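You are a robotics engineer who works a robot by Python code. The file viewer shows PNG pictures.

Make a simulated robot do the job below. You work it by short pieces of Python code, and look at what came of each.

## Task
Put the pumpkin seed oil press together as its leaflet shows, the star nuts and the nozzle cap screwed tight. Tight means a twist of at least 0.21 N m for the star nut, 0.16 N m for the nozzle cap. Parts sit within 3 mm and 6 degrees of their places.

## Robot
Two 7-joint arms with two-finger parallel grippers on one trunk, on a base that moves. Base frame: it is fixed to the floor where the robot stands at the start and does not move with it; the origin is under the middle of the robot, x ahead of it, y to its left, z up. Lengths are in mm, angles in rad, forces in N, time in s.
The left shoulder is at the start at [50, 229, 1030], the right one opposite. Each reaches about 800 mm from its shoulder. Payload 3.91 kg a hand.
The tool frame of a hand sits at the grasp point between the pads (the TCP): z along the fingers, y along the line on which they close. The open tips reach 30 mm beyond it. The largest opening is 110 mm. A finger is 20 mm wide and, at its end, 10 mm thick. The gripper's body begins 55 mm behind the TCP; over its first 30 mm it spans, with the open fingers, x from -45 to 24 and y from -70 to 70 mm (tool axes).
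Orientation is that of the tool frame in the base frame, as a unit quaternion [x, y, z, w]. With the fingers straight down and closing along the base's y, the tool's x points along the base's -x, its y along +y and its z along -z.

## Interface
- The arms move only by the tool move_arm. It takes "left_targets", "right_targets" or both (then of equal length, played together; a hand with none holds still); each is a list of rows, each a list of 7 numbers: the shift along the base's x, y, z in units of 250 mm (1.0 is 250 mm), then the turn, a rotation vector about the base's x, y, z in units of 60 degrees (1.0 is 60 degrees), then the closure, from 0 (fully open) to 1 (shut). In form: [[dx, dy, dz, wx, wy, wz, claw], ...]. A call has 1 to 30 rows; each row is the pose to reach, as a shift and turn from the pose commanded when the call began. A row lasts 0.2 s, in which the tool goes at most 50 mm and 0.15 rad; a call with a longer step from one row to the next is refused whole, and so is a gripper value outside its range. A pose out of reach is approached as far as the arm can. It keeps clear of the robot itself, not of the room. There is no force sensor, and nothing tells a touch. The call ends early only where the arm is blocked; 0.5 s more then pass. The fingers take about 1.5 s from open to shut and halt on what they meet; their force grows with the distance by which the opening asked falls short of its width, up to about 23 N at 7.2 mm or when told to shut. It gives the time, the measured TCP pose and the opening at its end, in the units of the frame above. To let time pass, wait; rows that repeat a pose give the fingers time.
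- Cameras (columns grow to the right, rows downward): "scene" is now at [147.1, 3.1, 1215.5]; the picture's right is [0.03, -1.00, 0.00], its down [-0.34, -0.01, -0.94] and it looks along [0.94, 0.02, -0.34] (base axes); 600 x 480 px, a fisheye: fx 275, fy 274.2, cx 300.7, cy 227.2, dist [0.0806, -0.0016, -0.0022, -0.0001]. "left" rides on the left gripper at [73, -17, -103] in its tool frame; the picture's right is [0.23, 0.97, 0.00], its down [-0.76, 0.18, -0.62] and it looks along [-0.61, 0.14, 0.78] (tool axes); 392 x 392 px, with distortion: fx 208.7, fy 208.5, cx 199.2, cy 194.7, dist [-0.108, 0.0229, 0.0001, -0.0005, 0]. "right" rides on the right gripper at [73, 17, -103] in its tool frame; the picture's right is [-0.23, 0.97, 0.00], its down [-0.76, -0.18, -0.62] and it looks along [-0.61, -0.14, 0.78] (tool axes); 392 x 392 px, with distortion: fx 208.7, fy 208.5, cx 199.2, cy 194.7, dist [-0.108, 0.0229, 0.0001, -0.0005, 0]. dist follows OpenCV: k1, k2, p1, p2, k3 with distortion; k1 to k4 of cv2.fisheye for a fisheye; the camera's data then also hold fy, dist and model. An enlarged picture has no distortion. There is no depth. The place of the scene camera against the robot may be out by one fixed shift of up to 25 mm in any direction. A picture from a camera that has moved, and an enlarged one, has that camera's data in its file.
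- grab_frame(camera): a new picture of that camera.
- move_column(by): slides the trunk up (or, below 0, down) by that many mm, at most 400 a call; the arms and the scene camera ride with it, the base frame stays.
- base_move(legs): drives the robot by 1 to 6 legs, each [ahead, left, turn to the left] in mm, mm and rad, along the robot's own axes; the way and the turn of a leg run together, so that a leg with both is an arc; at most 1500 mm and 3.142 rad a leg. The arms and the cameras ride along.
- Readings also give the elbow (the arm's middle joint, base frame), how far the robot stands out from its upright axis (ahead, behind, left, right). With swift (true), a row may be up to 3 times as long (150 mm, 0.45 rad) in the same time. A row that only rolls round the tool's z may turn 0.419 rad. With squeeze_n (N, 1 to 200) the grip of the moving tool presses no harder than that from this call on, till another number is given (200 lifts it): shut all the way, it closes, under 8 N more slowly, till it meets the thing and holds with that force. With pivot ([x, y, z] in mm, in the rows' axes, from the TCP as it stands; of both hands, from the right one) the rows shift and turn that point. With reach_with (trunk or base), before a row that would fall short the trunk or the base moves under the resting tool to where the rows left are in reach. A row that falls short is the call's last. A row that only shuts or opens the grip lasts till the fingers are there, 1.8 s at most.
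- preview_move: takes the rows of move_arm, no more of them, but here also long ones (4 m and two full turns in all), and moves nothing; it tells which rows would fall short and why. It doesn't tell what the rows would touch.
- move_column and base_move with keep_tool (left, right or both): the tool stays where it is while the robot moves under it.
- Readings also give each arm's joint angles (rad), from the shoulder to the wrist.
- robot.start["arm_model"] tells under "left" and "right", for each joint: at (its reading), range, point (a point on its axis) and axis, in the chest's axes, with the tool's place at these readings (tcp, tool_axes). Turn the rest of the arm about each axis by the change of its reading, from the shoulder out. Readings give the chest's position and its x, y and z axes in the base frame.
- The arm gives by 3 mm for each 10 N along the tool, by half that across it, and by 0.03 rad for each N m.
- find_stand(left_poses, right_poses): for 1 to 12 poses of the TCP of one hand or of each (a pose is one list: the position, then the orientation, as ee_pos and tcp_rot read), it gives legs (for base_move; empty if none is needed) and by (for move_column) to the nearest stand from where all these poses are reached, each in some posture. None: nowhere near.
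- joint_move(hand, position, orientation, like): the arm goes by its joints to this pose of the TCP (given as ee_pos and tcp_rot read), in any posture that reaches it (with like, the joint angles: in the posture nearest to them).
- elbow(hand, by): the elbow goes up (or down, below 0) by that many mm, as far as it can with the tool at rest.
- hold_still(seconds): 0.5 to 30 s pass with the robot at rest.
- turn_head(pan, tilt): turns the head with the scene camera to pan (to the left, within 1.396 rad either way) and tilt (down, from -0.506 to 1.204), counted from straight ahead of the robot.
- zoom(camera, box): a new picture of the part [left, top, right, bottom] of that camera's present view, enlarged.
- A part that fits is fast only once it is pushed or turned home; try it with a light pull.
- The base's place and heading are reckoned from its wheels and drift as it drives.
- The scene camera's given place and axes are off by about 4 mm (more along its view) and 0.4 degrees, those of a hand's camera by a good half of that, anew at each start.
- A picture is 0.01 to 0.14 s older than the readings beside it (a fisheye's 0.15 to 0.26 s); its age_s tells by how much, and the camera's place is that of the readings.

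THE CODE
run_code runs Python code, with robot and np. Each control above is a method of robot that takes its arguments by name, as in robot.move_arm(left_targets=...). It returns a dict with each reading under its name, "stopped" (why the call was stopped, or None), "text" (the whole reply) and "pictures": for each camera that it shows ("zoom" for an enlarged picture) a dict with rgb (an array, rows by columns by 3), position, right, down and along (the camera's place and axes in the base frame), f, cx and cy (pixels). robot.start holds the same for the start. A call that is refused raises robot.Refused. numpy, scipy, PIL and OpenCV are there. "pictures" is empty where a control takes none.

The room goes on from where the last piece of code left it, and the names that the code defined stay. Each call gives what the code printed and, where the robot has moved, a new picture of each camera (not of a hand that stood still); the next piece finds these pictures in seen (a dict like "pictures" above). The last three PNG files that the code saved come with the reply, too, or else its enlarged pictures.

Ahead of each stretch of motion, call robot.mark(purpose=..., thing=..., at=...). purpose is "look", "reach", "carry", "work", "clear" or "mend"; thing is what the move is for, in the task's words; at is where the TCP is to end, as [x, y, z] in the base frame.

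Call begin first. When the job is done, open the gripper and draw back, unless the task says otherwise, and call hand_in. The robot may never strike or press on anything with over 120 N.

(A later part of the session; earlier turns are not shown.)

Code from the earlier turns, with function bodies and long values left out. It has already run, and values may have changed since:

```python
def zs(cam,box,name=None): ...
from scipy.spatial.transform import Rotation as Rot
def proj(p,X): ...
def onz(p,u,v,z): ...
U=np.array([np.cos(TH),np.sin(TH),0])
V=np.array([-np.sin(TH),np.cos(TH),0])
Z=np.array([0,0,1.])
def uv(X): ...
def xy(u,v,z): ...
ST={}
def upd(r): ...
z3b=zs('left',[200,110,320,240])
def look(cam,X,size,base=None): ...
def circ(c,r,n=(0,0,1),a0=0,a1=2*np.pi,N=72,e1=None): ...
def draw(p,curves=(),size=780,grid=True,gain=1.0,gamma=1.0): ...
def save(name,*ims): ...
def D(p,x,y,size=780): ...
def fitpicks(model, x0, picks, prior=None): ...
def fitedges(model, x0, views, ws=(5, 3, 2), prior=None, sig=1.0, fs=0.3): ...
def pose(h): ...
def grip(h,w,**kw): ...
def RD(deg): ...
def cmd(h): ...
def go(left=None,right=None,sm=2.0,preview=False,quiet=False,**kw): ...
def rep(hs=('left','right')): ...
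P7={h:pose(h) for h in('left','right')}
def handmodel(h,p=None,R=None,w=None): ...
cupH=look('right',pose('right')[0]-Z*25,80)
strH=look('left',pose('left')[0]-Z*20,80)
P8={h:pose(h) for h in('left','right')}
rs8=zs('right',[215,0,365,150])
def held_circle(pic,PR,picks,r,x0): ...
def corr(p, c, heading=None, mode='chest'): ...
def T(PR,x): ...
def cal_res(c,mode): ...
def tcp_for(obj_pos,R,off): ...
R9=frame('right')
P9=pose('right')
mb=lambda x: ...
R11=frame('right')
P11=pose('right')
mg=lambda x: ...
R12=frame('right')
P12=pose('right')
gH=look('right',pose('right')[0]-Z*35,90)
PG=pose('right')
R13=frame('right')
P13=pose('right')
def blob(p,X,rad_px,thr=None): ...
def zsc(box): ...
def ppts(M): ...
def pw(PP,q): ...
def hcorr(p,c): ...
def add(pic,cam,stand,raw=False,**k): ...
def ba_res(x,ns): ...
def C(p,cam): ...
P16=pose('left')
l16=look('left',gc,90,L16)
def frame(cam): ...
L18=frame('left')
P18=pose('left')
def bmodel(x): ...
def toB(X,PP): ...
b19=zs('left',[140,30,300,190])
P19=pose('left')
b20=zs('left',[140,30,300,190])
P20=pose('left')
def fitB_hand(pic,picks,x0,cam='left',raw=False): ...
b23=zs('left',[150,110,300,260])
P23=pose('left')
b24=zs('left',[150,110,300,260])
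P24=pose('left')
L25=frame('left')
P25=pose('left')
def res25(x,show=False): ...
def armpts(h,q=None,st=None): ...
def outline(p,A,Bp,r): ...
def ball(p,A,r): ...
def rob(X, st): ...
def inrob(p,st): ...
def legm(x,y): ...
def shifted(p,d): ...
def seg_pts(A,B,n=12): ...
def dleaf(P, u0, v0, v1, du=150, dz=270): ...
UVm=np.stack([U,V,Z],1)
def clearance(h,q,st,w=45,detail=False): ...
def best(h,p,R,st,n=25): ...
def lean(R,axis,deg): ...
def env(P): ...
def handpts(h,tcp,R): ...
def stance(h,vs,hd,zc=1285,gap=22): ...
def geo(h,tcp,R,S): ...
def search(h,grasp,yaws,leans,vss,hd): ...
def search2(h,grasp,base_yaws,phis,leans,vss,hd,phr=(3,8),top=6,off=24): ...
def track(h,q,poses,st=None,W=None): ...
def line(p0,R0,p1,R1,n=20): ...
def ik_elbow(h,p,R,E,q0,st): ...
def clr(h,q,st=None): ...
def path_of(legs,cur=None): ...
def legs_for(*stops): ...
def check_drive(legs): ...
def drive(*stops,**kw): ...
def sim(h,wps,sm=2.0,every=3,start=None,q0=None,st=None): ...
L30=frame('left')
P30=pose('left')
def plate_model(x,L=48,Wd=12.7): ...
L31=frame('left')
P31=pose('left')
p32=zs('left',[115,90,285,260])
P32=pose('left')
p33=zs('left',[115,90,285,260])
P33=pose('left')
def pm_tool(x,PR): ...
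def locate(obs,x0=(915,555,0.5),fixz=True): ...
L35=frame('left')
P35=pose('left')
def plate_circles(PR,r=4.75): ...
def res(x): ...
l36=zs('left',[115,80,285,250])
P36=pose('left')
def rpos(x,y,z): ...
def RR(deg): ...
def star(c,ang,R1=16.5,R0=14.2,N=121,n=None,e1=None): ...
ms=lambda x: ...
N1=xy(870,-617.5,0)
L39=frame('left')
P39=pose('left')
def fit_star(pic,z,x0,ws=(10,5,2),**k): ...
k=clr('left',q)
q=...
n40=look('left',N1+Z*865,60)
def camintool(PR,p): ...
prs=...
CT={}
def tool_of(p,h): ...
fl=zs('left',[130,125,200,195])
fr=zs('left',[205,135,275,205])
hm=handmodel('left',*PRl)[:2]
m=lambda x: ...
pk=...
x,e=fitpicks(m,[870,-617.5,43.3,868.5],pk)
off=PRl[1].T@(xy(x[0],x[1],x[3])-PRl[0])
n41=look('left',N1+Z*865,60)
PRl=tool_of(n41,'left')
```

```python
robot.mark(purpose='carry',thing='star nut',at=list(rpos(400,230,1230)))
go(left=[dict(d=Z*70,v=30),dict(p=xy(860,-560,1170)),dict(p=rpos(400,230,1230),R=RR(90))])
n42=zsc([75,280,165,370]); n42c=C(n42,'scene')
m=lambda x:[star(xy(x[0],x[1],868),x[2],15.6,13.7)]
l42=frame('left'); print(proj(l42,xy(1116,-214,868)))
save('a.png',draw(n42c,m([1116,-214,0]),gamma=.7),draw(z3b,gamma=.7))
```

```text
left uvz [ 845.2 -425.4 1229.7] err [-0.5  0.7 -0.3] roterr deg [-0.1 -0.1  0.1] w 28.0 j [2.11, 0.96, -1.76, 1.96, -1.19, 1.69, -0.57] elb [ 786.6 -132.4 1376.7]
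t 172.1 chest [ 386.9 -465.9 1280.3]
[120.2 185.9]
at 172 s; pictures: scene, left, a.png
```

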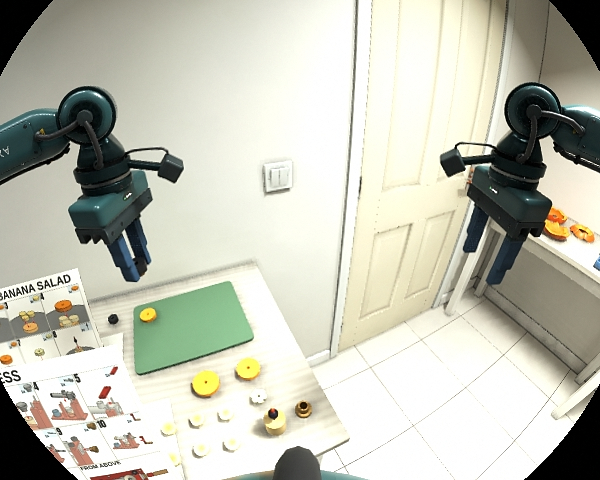

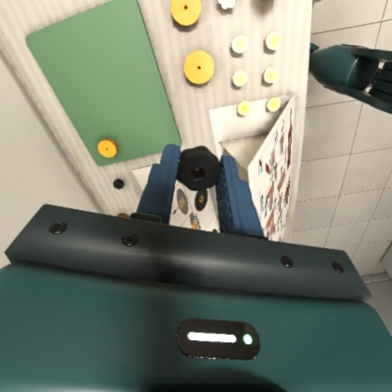

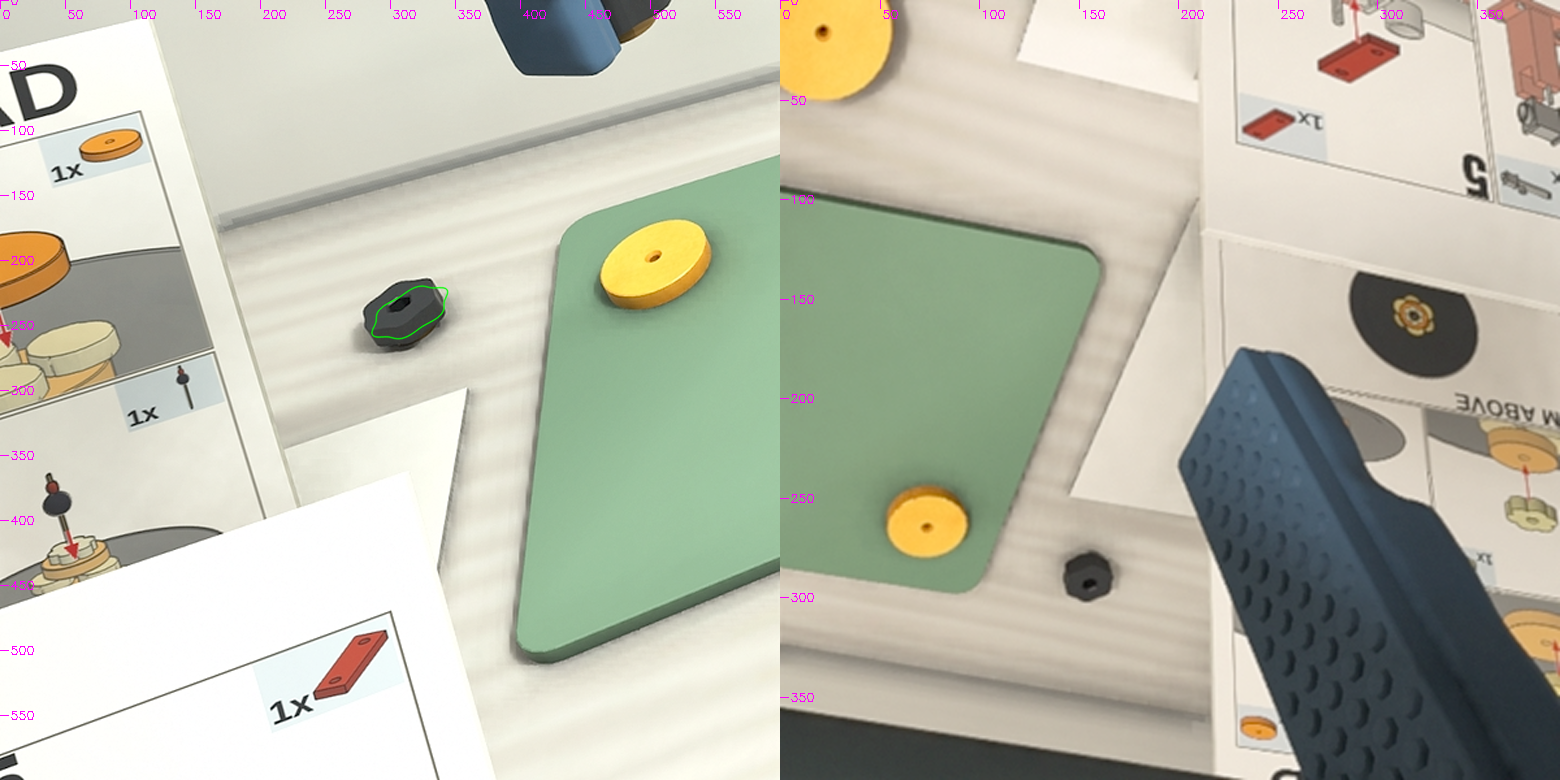

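```python
k43=zs('left',[85,155,155,225])
save('a.png',draw(k43,gamma=.6))
print('nut2',uv(onz(l42,119,184.5,868)),'foot corner',uv(onz(l42,132.5,168,852)),'orange',uv(onz(l42,107,149,872)),'leaf1 corner',uv(onz(l42,296,95,852)),'leaf1 foot',uv(onz(l42,209,108,852)),'edge',uv(onz(l42,309,60,850)))
def stance2(h,vs,hd,c,zc=1282):
    s=1 if h=='left' else -1; t=np.radians(hd); sh=np.array([50*np.cos(t)-s*229*np.sin(t),50*np.sin(t)+s*229*np.cos(t)])
    return (c,vs-sh[1],hd,zc),np.array([c+sh[0],vs,zc])
WALL=1238
for hd in(45,60):
  for b in(0,8,12,16):
    for ph in(0,25,-25):
      bb=None
      for vs in range(-560,-250,30):
        st,S=stance2('right',vs,hd,392); R=Rot.from_euler('z',ph,degrees=True).as_matrix()@lean(RD(-90),U,b); tcp=xy(1116,-214,856)-R[:,2]*30; o=geo('right',tcp,R,S)
        if o is None or o[1]>592: continue
        w=min(t[0] for t in o[2][4:8]); 
        if bb is None or w>bb[0]: bb=(round(w),round(o[0]),round(o[1]),vs,[round(t[0]) for t in o[2][2:10]])
      print(hd,b,ph,bb)
```

```text
nut2 [1117.2 -219.1  868. ] foot corner [1066.3 -252.6  852. ] orange [1097.4 -328.   872. ] leaf1 corner [ 641.4 -356.   852. ] leaf1 foot [ 835.9 -363.7  852. ] edge [ 615.7 -422.1  850. ]
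45 0 0 (-13, 61, 582, -350, [-9, -11, -13, -13, -12, -12, -14, -29])
45 0 25 (-13, 58, 582, -350, [-9, -11, -13, -13, -12, -12, -14, -29])
45 0 -25 (-13, 48, 582, -350, [-9, -11, -13, -13, -12, -12, -14, -29])
45 8 0 (10, 62, 590, -410, [3, 7, 10, 13, 14, 15, 5, -12])
45 8 25 (6, 51, 588, -350, [1, 4, 6, 8, 9, 9, -8, -23])
45 8 -25 (7, 51, 579, -410, [-1, 3, 7, 9, 11, 12, 7, -12])
45 12 0 (23, 63, 587, -410, [15, 20, 23, 26, 27, 26, 9, -8])
45 12 25 (7, 47, 589, -320, [7, 10, 13, 15, 16, 7, -9, -24])
45 12 -25 (17, 46, 580, -440, [8, 13, 17, 20, 22, 22, 21, 8])
45 16 0 (30, 63, 585, -410, [27, 32, 36, 38, 40, 30, 14, -4])
45 16 25 None
45 16 -25 (28, 45, 581, -470, [19, 24, 28, 30, 31, 32, 31, 28])
60 0 0 (1, 61, 566, -380, [2, 1, 1, 1, 2, 3, 1, -20])
60 0 25 (1, 58, 566, -380, [2, 1, 1, 1, 2, 3, 1, -20])
60 0 -25 (1, 48, 566, -380, [2, 1, 1, 1, 2, 3, 1, -20])
60 8 0 (22, 62, 576, -440, [14, 19, 22, 24, 26, 26, 25, 13])
60 8 25 (22, 51, 579, -410, [16, 19, 22, 24, 25, 25, 17, -1])
60 8 -25 (16, 51, 577, -470, [7, 12, 16, 19, 21, 21, 20, 18])
60 12 0 (33, 63, 572, -440, [25, 29, 33, 36, 38, 39, 37, 20])
60 12 25 (33, 47, 582, -410, [25, 30, 33, 35, 36, 35, 19, 2])
60 12 -25 (24, 46, 580, -500, [16, 20, 24, 27, 29, 29, 28, 26])
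60 16 0 (46, 63, 579, -470, [36, 42, 46, 48, 50, 50, 50, 38])
60 16 25 (36, 44, 586, -410, [35, 40, 44, 46, 47, 36, 20, 4])
60 16 -25 (33, 45, 570, -500, [24, 29, 33, 35, 37, 37, 37, 35])
at 172 s; pictures: a.png
```

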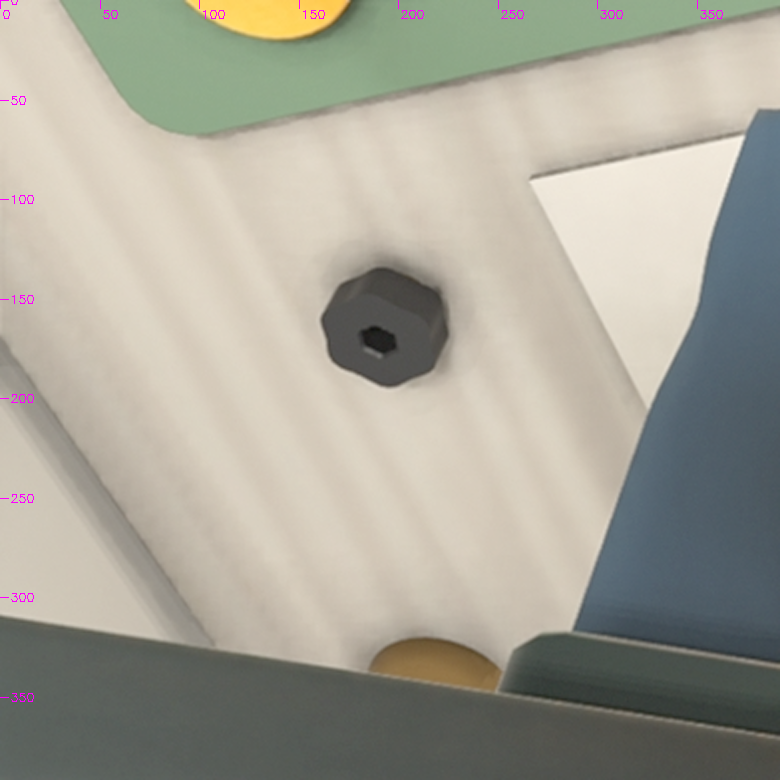

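```python
m=lambda x:[star(xy(x[0],x[1],868),x[2],15.6,13.7)]
pk=[(0,*D(k43,*q)) for q in[(321,320),(327,342),(332,362),(360,375),(391,387),(412,376),(434,367),(430,325),(378,296),(346,308)]]
N2f=min((fitpicks(m,[1117,-219,a0],pk) for a0 in(0,20,40)),key=lambda t:t[1]); print(N2f)
save('a.png',draw(k43,m(N2f[0]),gamma=.6))
st,S=stance2('right',-440,60,390); print(st,S)
stops=((365,-420,15),(388,st[1],60))
TLEGS=[(645,738),(658,-630),(1160,-625)]
w=check_drive(legs_for(*stops)); print([np.round(uv([c[0],c[1],0])[:2]) for c in path_of(legs_for(*stops))[::5]])
```

```text
(array([1121.1, -217. ,  -45.2]), np.float64(0.6910886289644589))
(390, np.float64(-368.8012701892219), 60, 1282) [ 613.3 -440.  1282. ]
clearances {'thigh': 36, 'tleg': 21, 'left': 163, 'lefttip': 79, 'right': 170, 'righttip': 88}
[array([ 386., -461.]), array([ 383., -449.]), array([ 378., -438.]), array([ 372., -427.]), array([ 367., -418.]), array([ 376., -407.]), array([ 383., -394.]), array([ 387., -380.])]
at 172 s; pictures: a.png
```

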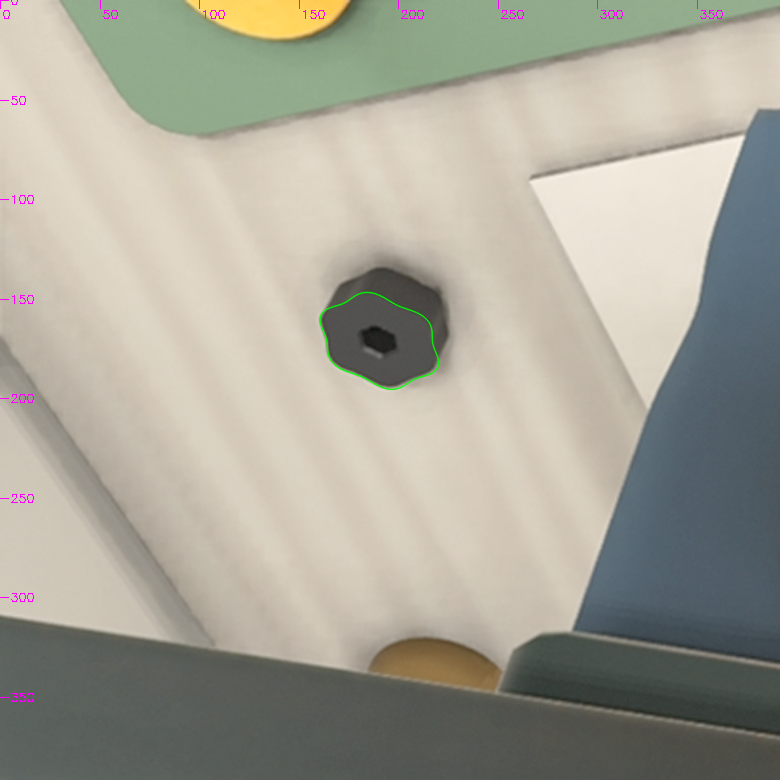

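```python
stops=((376,-428,18),(387,-394,60))
w=check_drive(legs_for(*stops)); assert min(w.values())>10
R2=Rot.from_euler('z',-15,degrees=True).as_matrix()@lean(RD(-90),U,13)
N2=xy(1120,-217,855.5); tcp2=N2-R2[:,2]*30
robot.mark(purpose='reach',thing='star nut',at=list(tcp2))
drive(*stops); rep()
wp=[dict(p=xy(1030,-310,1240),R=lean(RD(-80),U,6),w=46),dict(p=xy(1095,-315,1130),R=R2),dict(p=tcp2-R2[:,2]*90),dict(p=tcp2-R2[:,2]*42,v=30)]
sim('right',wp+[dict(p=tcp2,v=15)],every=2); go(right=wp+[dict(p=tcp2,v=15)],preview=True)
```

```text
clearances {'thigh': 37, 'tleg': 20, 'left': 163, 'lefttip': 79, 'right': 170, 'righttip': 88}
base [ 388.3 -399.7] 62.1
left uvz [ 372.1   61.9 1229.6] err [0. 0. 0.] roterr deg [0. 0. 0.] w 28.0 j [2.11, 0.96, -1.76, 1.96, -1.19, 1.69, -0.57] elb [  77.    19.5 1375.1]
right uvz [ 804.8 -169.5 1236.8] err [0. 0. 0.] roterr deg [0. 0. 0.] w 62.3 j [2.25, 1.0, -1.91, 1.94, -1.16, 1.67, -0.67] elb [ 902.5 -450.9 1388.4]
t 176.6 chest [ 387.8 -396.7 1280.4]
0 [ 813.2 -174.7 1236.9] [2.25, 1.03, -1.92, 1.94, -1.17, 1.68, -0.67] [ 905. -458. 1386.] {'fore': 252, 'upper': 177, 'hand': 170, 'tip': 86, 'lim': 0.33, 'err': -0.0}
2 [ 869.7 -210.  1237.7] [2.3, 1.2, -1.96, 1.91, -1.23, 1.74, -0.62] [ 910. -506. 1361.] {'fore': 249, 'upper': 177, 'hand': 172, 'tip': 100, 'lim': 0.26, 'err': -0.0}
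4 [ 936.1 -251.4 1238.7] [2.35, 1.36, -1.98, 1.81, -1.32, 1.82, -0.59] [ 907. -546. 1333.] {'fore': 250, 'upper': 177, 'hand': 173, 'tip': 106, 'lim': 0.19, 'err': -0.0}
6 [1002.3 -292.6 1239.1] [2.38, 1.46, -1.98, 1.65, -1.42, 1.87, -0.57] [ 903. -569. 1313.] {'fore': 202, 'upper': 177, 'hand': 172, 'tip': 94, 'lim': 0.14, 'err': -0.0}
8 [1052.6 -311.7 1201.7] [2.34, 1.53, -2.02, 1.54, -1.49, 1.75, -0.5] [ 899. -582. 1296.] {'fore': 155, 'upper': 175, 'hand': 127, 'tip': 76, 'lim': 0.26, 'err': -0.0}
10 [1088.4 -311.3 1135.6] [2.23, 1.56, -2.11, 1.46, -1.5, 1.49, -0.38] [ 897. -587. 1286.] {'fore': 126, 'upper': 174, 'hand': 81, 'tip': 58, 'lim': 0.45, 'err': -0.0}
12 [1102.8 -283.8 1061.7] [2.07, 1.44, -2.25, 1.36, -1.39, 1.19, -0.36] [ 908. -558. 1295.] {'fore': 113, 'upper': 168, 'hand': 23, 'tip': 85, 'lim': 0.32, 'err': -0.0}
14 [1111.2 -250.5  986.9] [1.82, 1.25, -2.31, 1.2, -1.19, 0.92, -0.43] [ 921. -500. 1294.] {'fore': 66, 'upper': 151, 'hand': 37, 'tip': 95, 'lim': 0.25, 'err': -0.0}
16 [1115.6 -233.6  929.9] [1.59, 1.12, -2.28, 1.03, -1.02, 0.8, -0.53] [ 924. -458. 1271.] {'fore': 42, 'upper': 127, 'hand': 44, 'tip': 51, 'lim': 0.28, 'err': -0.0}
18 [1117.5 -226.5  898.1] [1.46, 1.04, -2.24, 0.91, -0.93, 0.76, -0.6] [ 921. -437. 1249.] {'fore': 34, 'upper': 108, 'hand': 51, 'tip': 19, 'lim': 0.32, 'err': -0.0}
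20 [1118.3 -223.5  884.7] [1.41, 1.01, -2.22, 0.85, -0.89, 0.75, -0.64] [ 919. -428. 1239.] {'fore': 32, 'upper': 99, 'hand': 57, 'tip': 6, 'lim': 0.35, 'err': -0.0}
worst {'fore': 32, 'upper': 99, 'hand': 23, 'tip': 6, 'lim': 0.14, 'err': -0.0}
21 rows: every row is in reach
at 177 s; pictures: scene, right, left
```

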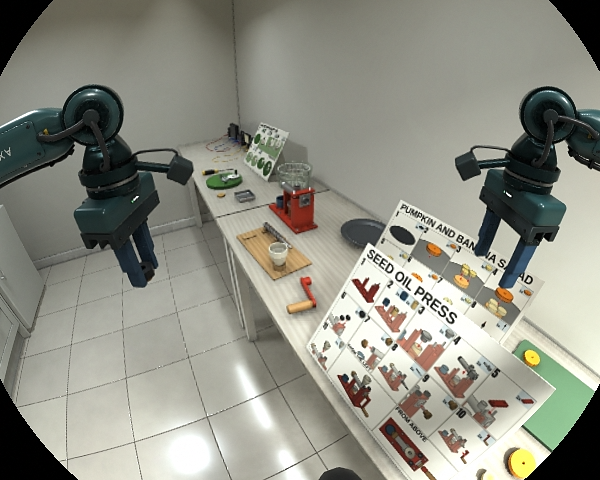

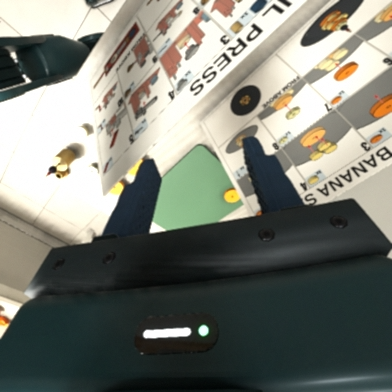

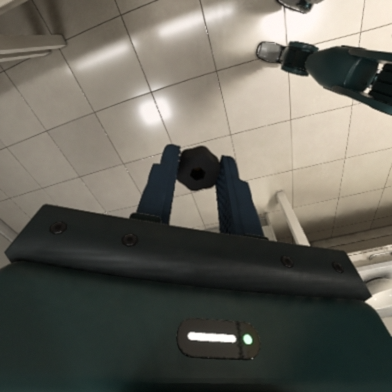

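```python
wp=[dict(p=xy(1040,-315,1240),R=lean(RD(-80),U,6),w=46),dict(p=xy(1122,-320,1130),R=R2),dict(p=tcp2-R2[:,2]*110+U*12-V*8),dict(p=tcp2-R2[:,2]*45,v=30)]
sim('right',wp,every=0); go(right=wp)
R44=frame('right'); n44=look('right',xy(1120,-217,865),55,R44); c44=look('right',xy(1175,-80,865),70,R44)
m=lambda x:[star(xy(x[0],x[1],868),x[2],15.6,13.7)]
save('a.png',draw(n44,m(N2f[0]),gamma=.6),draw(c44))
```

```text
worst {'fore': 41, 'upper': 126, 'hand': 40, 'tip': 49, 'lim': 0.13, 'err': -0.0}
right uvz [1115.3 -232.6  928.5] err [-0.3  0.7 -0.1] roterr deg [ 0.1  0.1 -0.2] w 46.7 j [1.46, 1.14, -2.07, 1.02, -1.14, 0.84, -0.5] elb [ 923.  -466.2 1261.4]
t 180.6 chest [ 387.6 -397.5 1283.3]
at 181 s; pictures: scene, right, a.png
```

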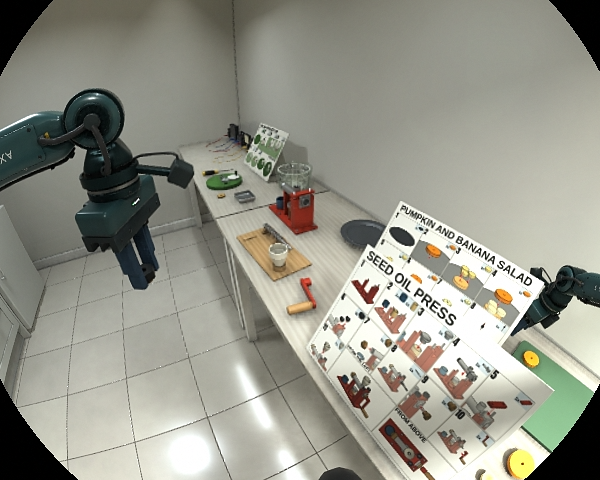

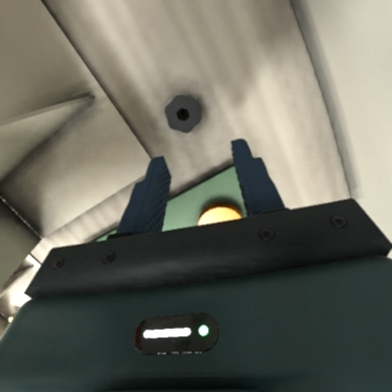

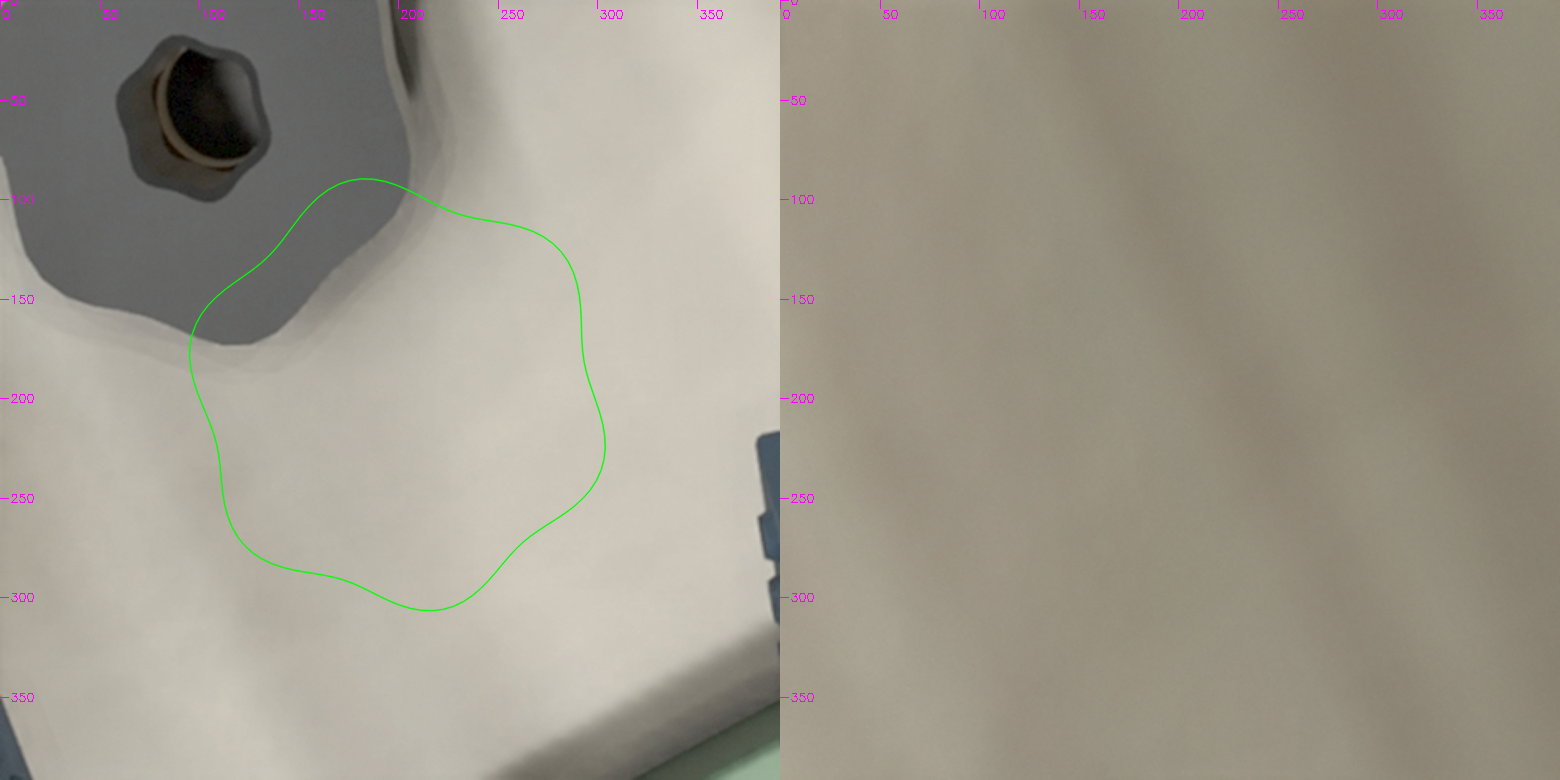

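```python
X=onz(R44,183,114,868); n44=look('right',X,55,R44)
x,e=fitedges(lambda x:[star(xy(x[0],x[1],x[3]),x[2],15.6,13.7)],[*uv(X)[:2],15,868],[(0,n44)],ws=(10,5,2),prior=lambda x:[(x[3]-868)*2]); print(x,e)
print('foot edge',uv(onz(R44,45,2,852)),uv(onz(R44,150,155,852)),'back edge',uv(onz(R44,296,20,850)),uv(onz(R44,347,180,850)))
save('a.png',draw(n44,m(x),gamma=.6))
N2f=x; OFF=xy(x[0]-1120,x[1]+217,0)@UVm
def env(P):
    P=P-OFF
    return np.minimum.reduce([dleaf(P,872,-252,172,152,268),dleaf(P,638,-362,58,155,268),WALL-P[:,0],np.where(P[:,0]>600,P[:,2]-850,999)])
ang=(x[2]+30+30)%60-30; print('flat normal',ang)
R2=Rot.from_euler('z',ang,degrees=True).as_matrix()@lean(RD(-90),U,13)
cen=xy(x[0],x[1],862); tcp2=cen-R2[:,2]*23.5; print(uv(tcp2),uv(tcp2+R2[:,2]*30))
sim('right',[dict(p=tcp2-R2[:,2]*30,R=R2,v=20),dict(p=tcp2,v=15)],every=1)
```

```text
[1117.4 -193.4   16.1  868. ] 0.08499339452701163
foot edge [1060.1  -61.6  852. ] [1067.9 -211.3  852. ] back edge [1229.7 -170.5  850. ] [1234.8 -324.4  850. ]
flat normal -13.903943631346351
[1116.1 -198.5  884.9] [1117.8 -192.   855.7]
0 [1115.5 -229.2  926.5] [1.45, 1.12, -2.06, 1.0, -1.14, 0.84, -0.51] [ 922. -461. 1256.] {'fore': 54, 'upper': 136, 'hand': 53, 'tip': 47, 'lim': 0.5, 'err': -0.1}
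1 [1115.1 -218.2  920.5] [1.43, 1.08, -2.06, 0.95, -1.11, 0.84, -0.52] [ 922. -449. 1251.] {'fore': 47, 'upper': 128, 'hand': 50, 'tip': 41, 'lim': 0.51, 'err': -0.1}
2 [1114.9 -206.8  910.2] [1.39, 1.03, -2.04, 0.89, -1.08, 0.83, -0.55] [ 920. -434. 1243.] {'fore': 38, 'upper': 118, 'hand': 49, 'tip': 31, 'lim': 0.52, 'err': -0.1}
3 [1115.4 -201.4  897.6] [1.34, 0.99, -2.03, 0.82, -1.05, 0.83, -0.58] [ 917. -423. 1233.] {'fore': 34, 'upper': 108, 'hand': 52, 'tip': 18, 'lim': 0.54, 'err': -0.1}
4 [1115.9 -199.3  888.2] [1.31, 0.96, -2.01, 0.78, -1.02, 0.82, -0.61] [ 915. -416. 1226.] {'fore': 33, 'upper': 101, 'hand': 56, 'tip': 9, 'lim': 0.55, 'err': -0.1}
5 [1116.1 -198.5  884.9] [1.3, 0.95, -2.01, 0.76, -1.01, 0.82, -0.62] [ 914. -414. 1223.] {'fore': 32, 'upper': 98, 'hand': 58, 'tip': 6, 'lim': 0.56, 'err': -0.1}
worst {'fore': 32, 'upper': 98, 'hand': 49, 'tip': 6, 'lim': 0.5, 'err': -0.1}
at 181 s; pictures: a.png
```

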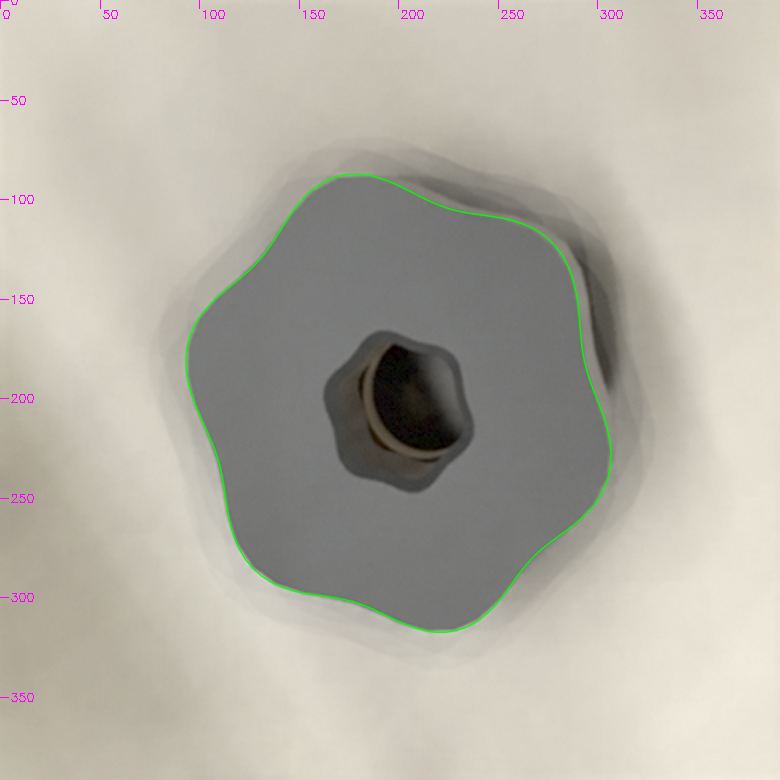

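```python
go(right=[dict(p=tcp2-R2[:,2]*30,R=R2,v=20),dict(p=tcp2,v=13)],sm=1.0)
n45=look('right',cen,60); PRr=tool_of(n45,'right')
x,e=fitedges(lambda x:[star(xy(x[0],x[1],868),x[2],15.6,13.7,)[:]],N2f[:3],[(0,n45)],ws=(8,4,2)); print(x,e,'centre in tool',PRr[1].T@(xy(x[0],x[1],862)-PRr[0]))
save('a.png',draw(n45,m(x)+handmodel('right',*PRr)[:2],gamma=.6))
```

```text
right uvz [1114.8 -199.7  884.7] err [-1.4 -1.2 -0.2] roterr deg [-0.   0.1 -0.1] w 46.7 j [1.3, 0.96, -2.0, 0.78, -1.03, 0.82, -0.61] elb [ 914.2 -414.7 1223.1]
t 182.4 chest [ 387.6 -397.5 1283.3]
[1118.5 -191.6   16.1] 0.08021271357557855 centre in tool [ 1.2  1.  23.9]
at 182 s; pictures: scene, right, a.png
```

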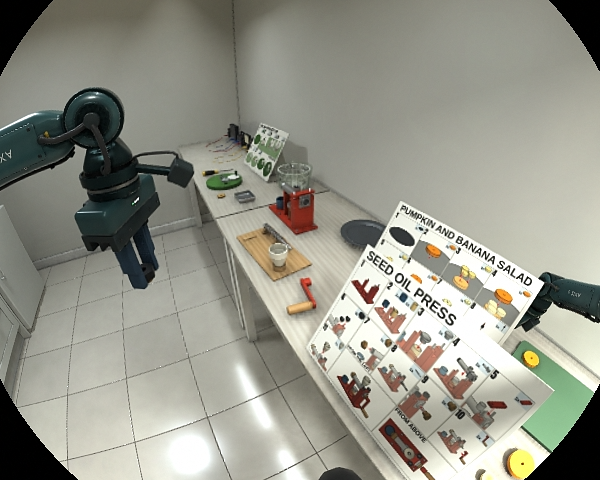

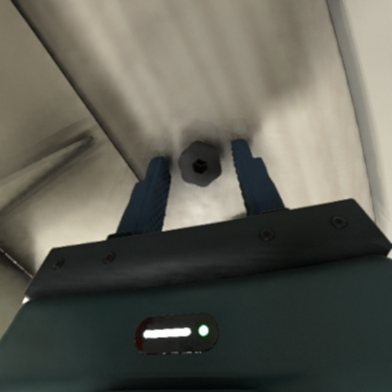

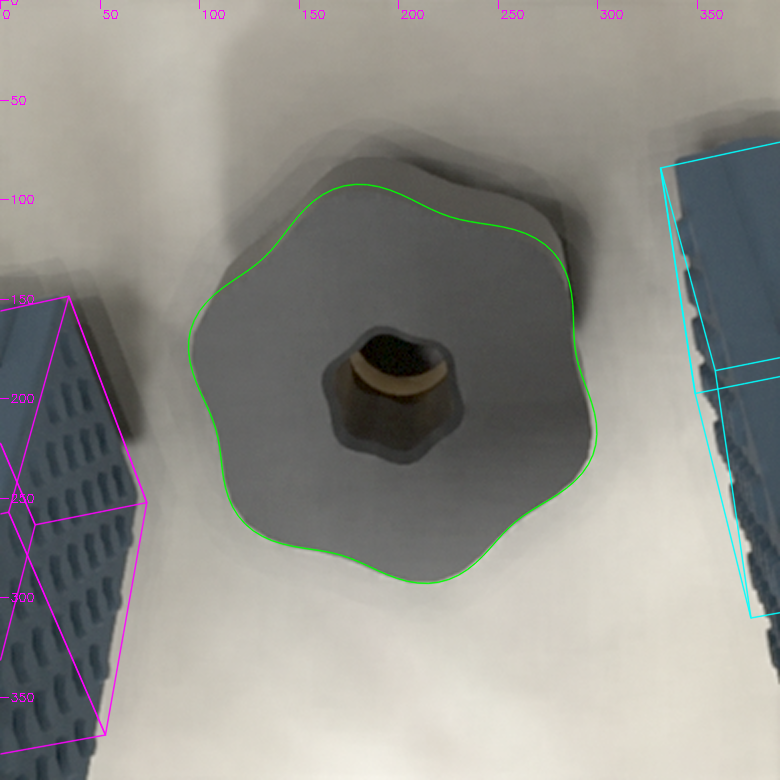

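```python
grip('right',0)
n46=look('right',cen,60); PR46=tool_of(n46,'right')
x46,e=fitedges(lambda x:[star(xy(x[0],x[1],868),x[2],15.6,13.7,)[:]],x,[(0,n46)],ws=(8,4,2),fs=0.15)
N2T=dict(top=PR46[1].T@(xy(x46[0],x46[1],868)-PR46[0]),axis=PR46[1].T@(-Z),lobe=PR46[1].T@(np.cos(np.radians(x46[2]))*U+np.sin(np.radians(x46[2]))*V)); print(N2T,e)
robot.mark(purpose='carry',thing='star nut',at=list(rpos(400,-240,1235)))
wp=[dict(d=-R2[:,2]*50,v=25),dict(p=tcp2-R2[:,2]*120+U*10-V*12),dict(p=xy(1118,-305,1130)),dict(p=xy(1030,-290,1240),R=lean(RD(-70),U,8)),dict(p=rpos(420,-240,1235),R=RR(-90))]
sim('right',wp,every=0); go(right=wp)
n47=zs('right',[160,122,240,202])
save('a.png',draw(n46,m(x46),gamma=.6),draw(n47,gamma=.6))
```

```text
right width 28.1
{'top': array([ 2.7,  0.2, 18.5]), 'axis': array([-0.2,  0. ,  1. ]), 'lobe': array([0.5, 0.9, 0.1])} 0.11192072529415854
worst {'fore': 33, 'upper': 103, 'hand': 38, 'tip': 12, 'lim': 0.19, 'err': -0.0}
right uvz [ 794.5 -140.7 1235.5] err [-2.4 -0.   0.5] roterr deg [-0.3  0.3  0.2] w 28.1 j [2.08, 0.93, -1.76, 1.87, -1.21, 1.7, -0.65] elb [ 903.3 -417.9 1378.2]
t 187.6 chest [ 387.8 -397.1 1285.4]
at 188 s; pictures: scene, right, a.png
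```

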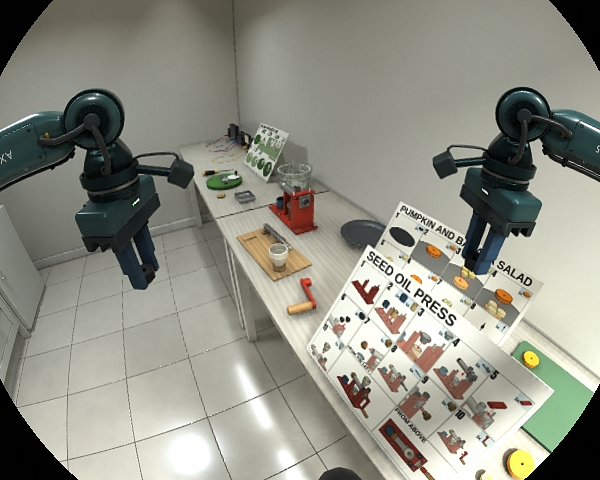

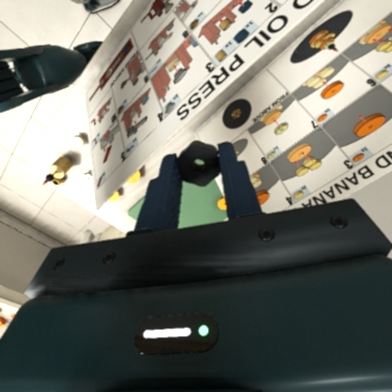

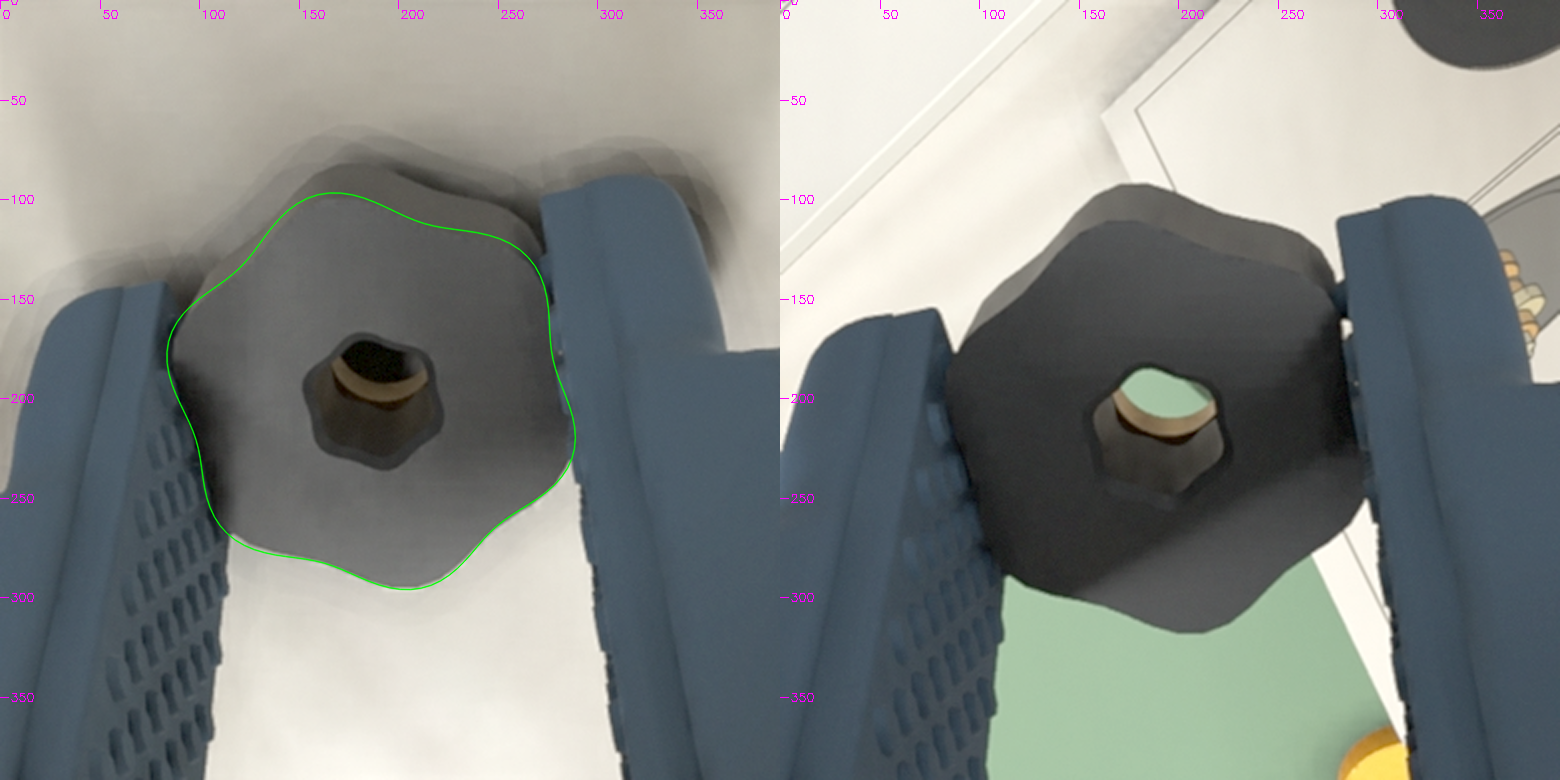

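```python
OFF=np.zeros(3)
stops=((350,-170,22),(368,535,1))
w=check_drive(legs_for(*stops)); print([np.round(uv([c[0],c[1],0])[:2]) for c in path_of(legs_for(*stops))[::4]])
```

```text
clearances {'thigh': 41, 'tleg': 43, 'left': 233, 'lefttip': 224, 'right': 169, 'righttip': 85}
[array([ 383., -389.]), array([ 364., -346.]), array([ 351., -300.]), array([ 345., -253.]), array([ 345., -205.]), array([ 345., -135.]), array([330.,   6.]), array([326., 148.]), array([332., 290.]), array([349., 430.])]
at 188 s; pictures: none, as the robot has not moved
```

```python
robot.mark(purpose='carry',thing='star nuts',at=list(xy(949,555,1045)))
drive(*stops); rep()
s48=zsc([195,255,315,375]); l48=frame('left'); r48=frame('right')
save('a.png',draw(s48))
```

```text
base [380.3 534.4] 0.0
left uvz [ 778.1  761.6 1231.1] err [0. 0. 0.] roterr deg [0. 0. 0.] w 28.0 j [2.1, 0.96, -1.76, 1.96, -1.2, 1.68, -0.57] elb [ 602.4 1001.6 1380.4]
right uvz [ 799.9  292.4 1234.8] err [0. 0. 0.] roterr deg [0. 0. 0.] w 28.1 j [2.08, 0.93, -1.76, 1.87, -1.21, 1.7, -0.65] elb [ 604.3   68.1 1383. ]
t 196.2 chest [ 381.1  531.8 1285.4]
at 196 s; pictures: scene, right, left, a.png
```

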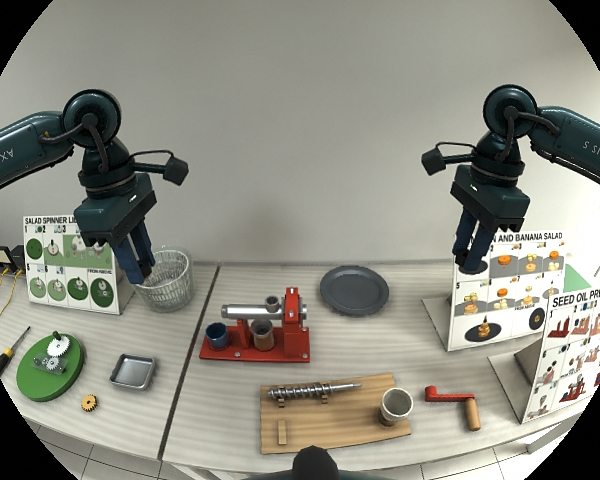

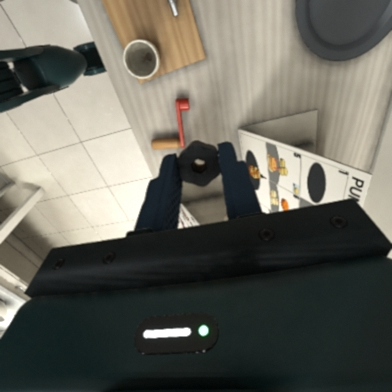

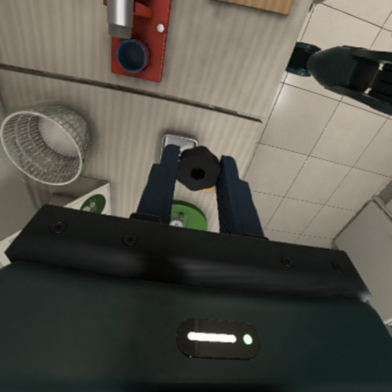

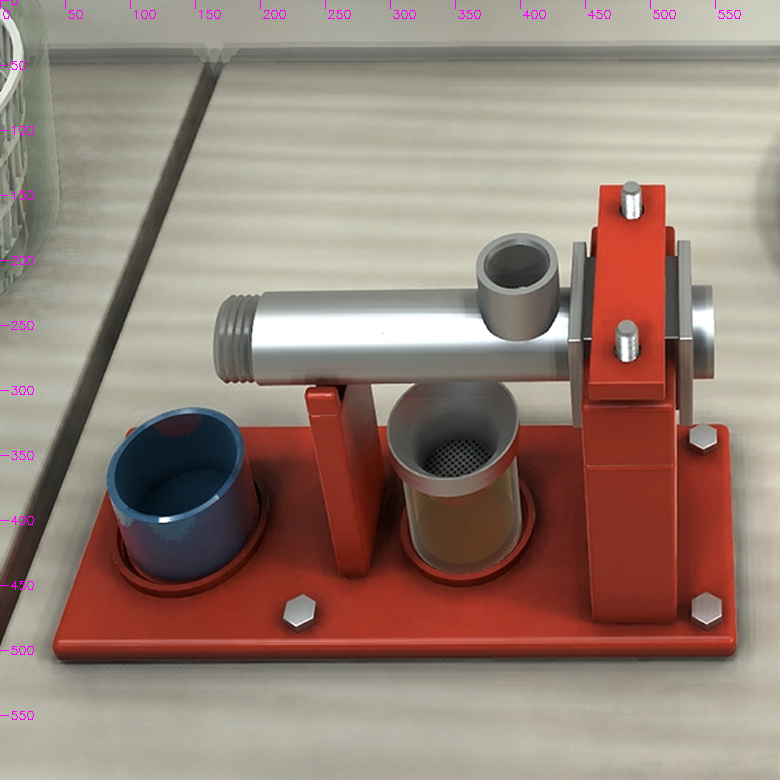

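```python
PPc=locate([(C(s48,'scene'),dict(s2=(631,187),s1=(626,327),bFL=(300,610),bFR=(707,608),bBR=(704,436)))],x0=(890,560,0.5))
print('bFL by left cam',uv(onz(l48,160.5,28,866.5)),uv(pw(PPc,(-40,131.8,866.5))))
nl=zsc([100,225,180,305]); nr=zsc([430,215,510,295]); n49=zs('left',[160,130,240,210]); PR49=tool_of(n49,'left')
def nut_in_tool(PR,top,axis,lobe):
    c=T(PR,top); n=PR[1]@np.array(axis); e1=PR[1]@np.array(lobe); e1=e1-n*(e1@n); e1/=np.linalg.norm(e1)
    return [star(c,0,15.6,13.7,n=n,e1=e1),star(c+n*12,0,15.6,13.7,n=n,e1=e1),circ(c+n*18,9,n=n)]
mL=lambda x:nut_in_tool(PR49,x[:3],[0,0,1],[np.cos(np.radians(x[3])),np.sin(np.radians(x[3])),0])
x,e=fitedges(lambda x:[mL(x)[0][50:],mL(x)[0][:1+0] if False else mL(x)[0][:71],np.vstack([mL(x)[1][100:],mL(x)[1][1:21]])],[0,0,17,0],[(0,n49),(1,n49),(2,n49)],ws=(6,3,2),fs=0.15); print('left nut',x,e); N1T=dict(top=x[:3],axis=[0,0,1],lobe=[np.cos(np.radians(x[3])),np.sin(np.radians(x[3])),0])
save('a.png',draw(nl,gamma=.6),draw(nr,gamma=.6)); save('b.png',draw(n49,mL(x),gamma=.5))
```

```text
press [910.57, 559.12, 0.79, -0.01] rms 0.21
bFL by left cam [868.7 687.5 866.5] [868.8 690.4 866.5]
left nut [ 1.4 -0.6 13.4  2. ] 0.07653187206583538
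at 196 s; pictures: a.png, b.png
```

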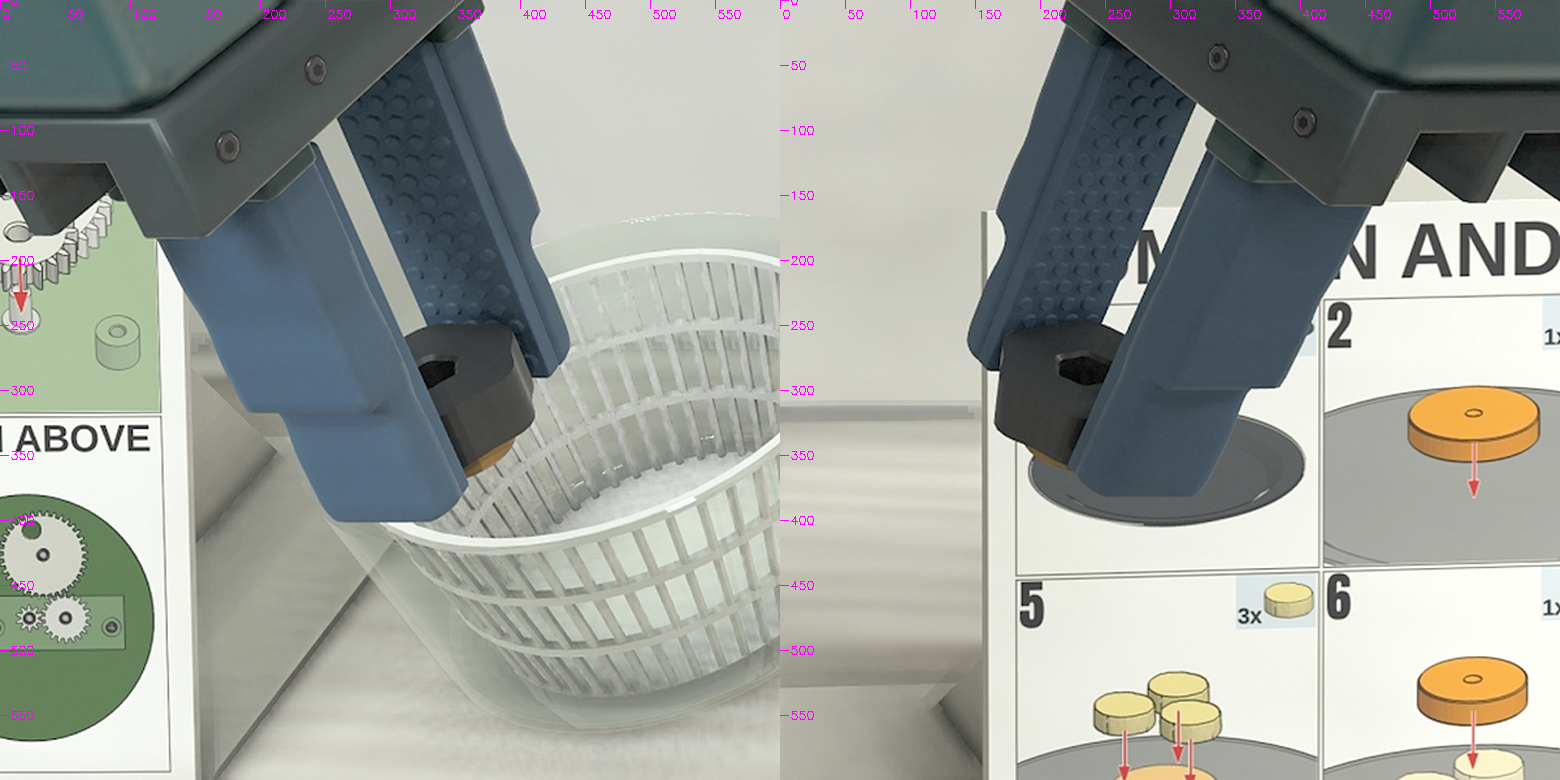

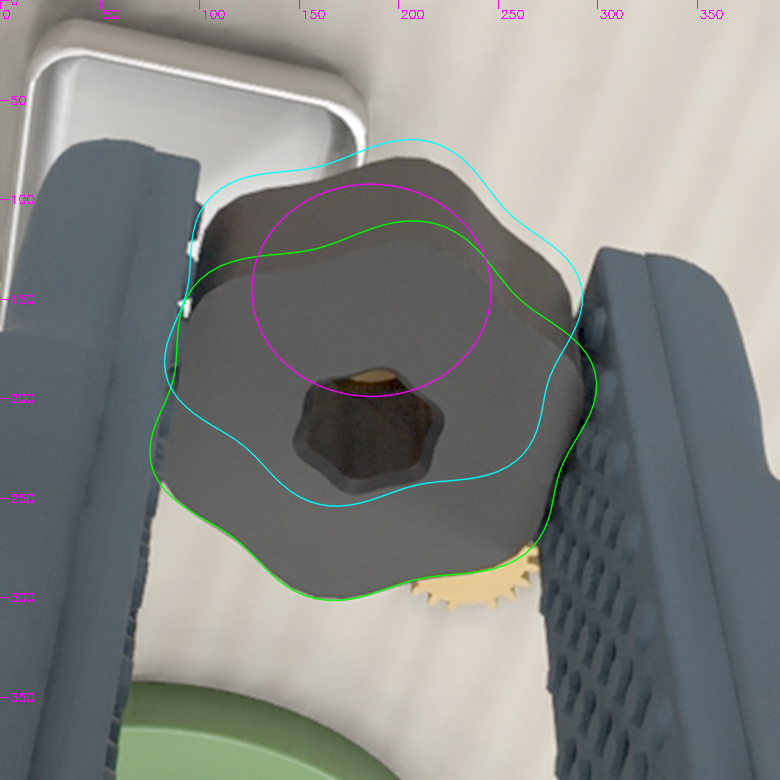

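```python
pk=[(0,*D(n49,*q)) for q in[(162,483),(240,549),(333,599),(440,580),(530,548),(415,238),(320,258),(232,283)]]+[(1,*D(n49,*q)) for q in[(405,157),(250,193),(560,268)]]
x,e=fitpicks(mL,[0,0,17,0],pk); print('left nut',x,e); N1T=dict(top=x[:3].copy(),axis=np.array([0,0,1.]),lobe=np.array([np.cos(np.radians(x[3])),np.sin(np.radians(x[3])),0]))
assert np.abs(x[:2]).max()<3 and abs(x[2]-17)<3
PPc[1]-=2.5; PPc[0]-=1
S2w=pw(PPc,(34,0,1022)); S1w=pw(PPc,(-34,0,1022))
hub1=N1T['top']+[0,0,18]
R_=RD(270); tgt=tcp_for(S2w+Z*30,R_,hub1); print(uv(tgt))
robot.mark(purpose='carry',thing='star nut',at=list(tgt-Z*42))
p0=cmd('left')[0]
wp=[dict(p=(p0+tgt)/2+Z*10,R=RD(180)),dict(p=tgt+Z*25,R=RD(265)),dict(p=tgt,R=R_,v=18)]
sim('left',wp,every=0); go(left=wp)
L50=frame('left'); n50=look('left',S2w+Z*10,70,L50); s50=zsc([255,250,335,330])
save('a.png',draw(n50,[circ(S2w,3.2)],gamma=.7),draw(s50))
```

```text
left nut [-1.4  0.  16.7  0.9] 0.18125519040214774
[ 943.5  558.5 1086.7]
worst {'fore': 262, 'upper': 424, 'hand': 235, 'tip': 207, 'lim': 0.33, 'err': -0.0}
left uvz [ 944.8  559.7 1087. ] err [1.2 1.2 0.3] roterr deg [-0.2  0.2  0.2] w 28.0 j [1.82, 0.06, -2.1, 1.03, -1.07, 1.29, 2.4] elb [ 735.8  763.1 1353.2]
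t 201.9 chest [ 382.2  532.8 1285.2]
at 202 s; pictures: scene, left, a.png
```

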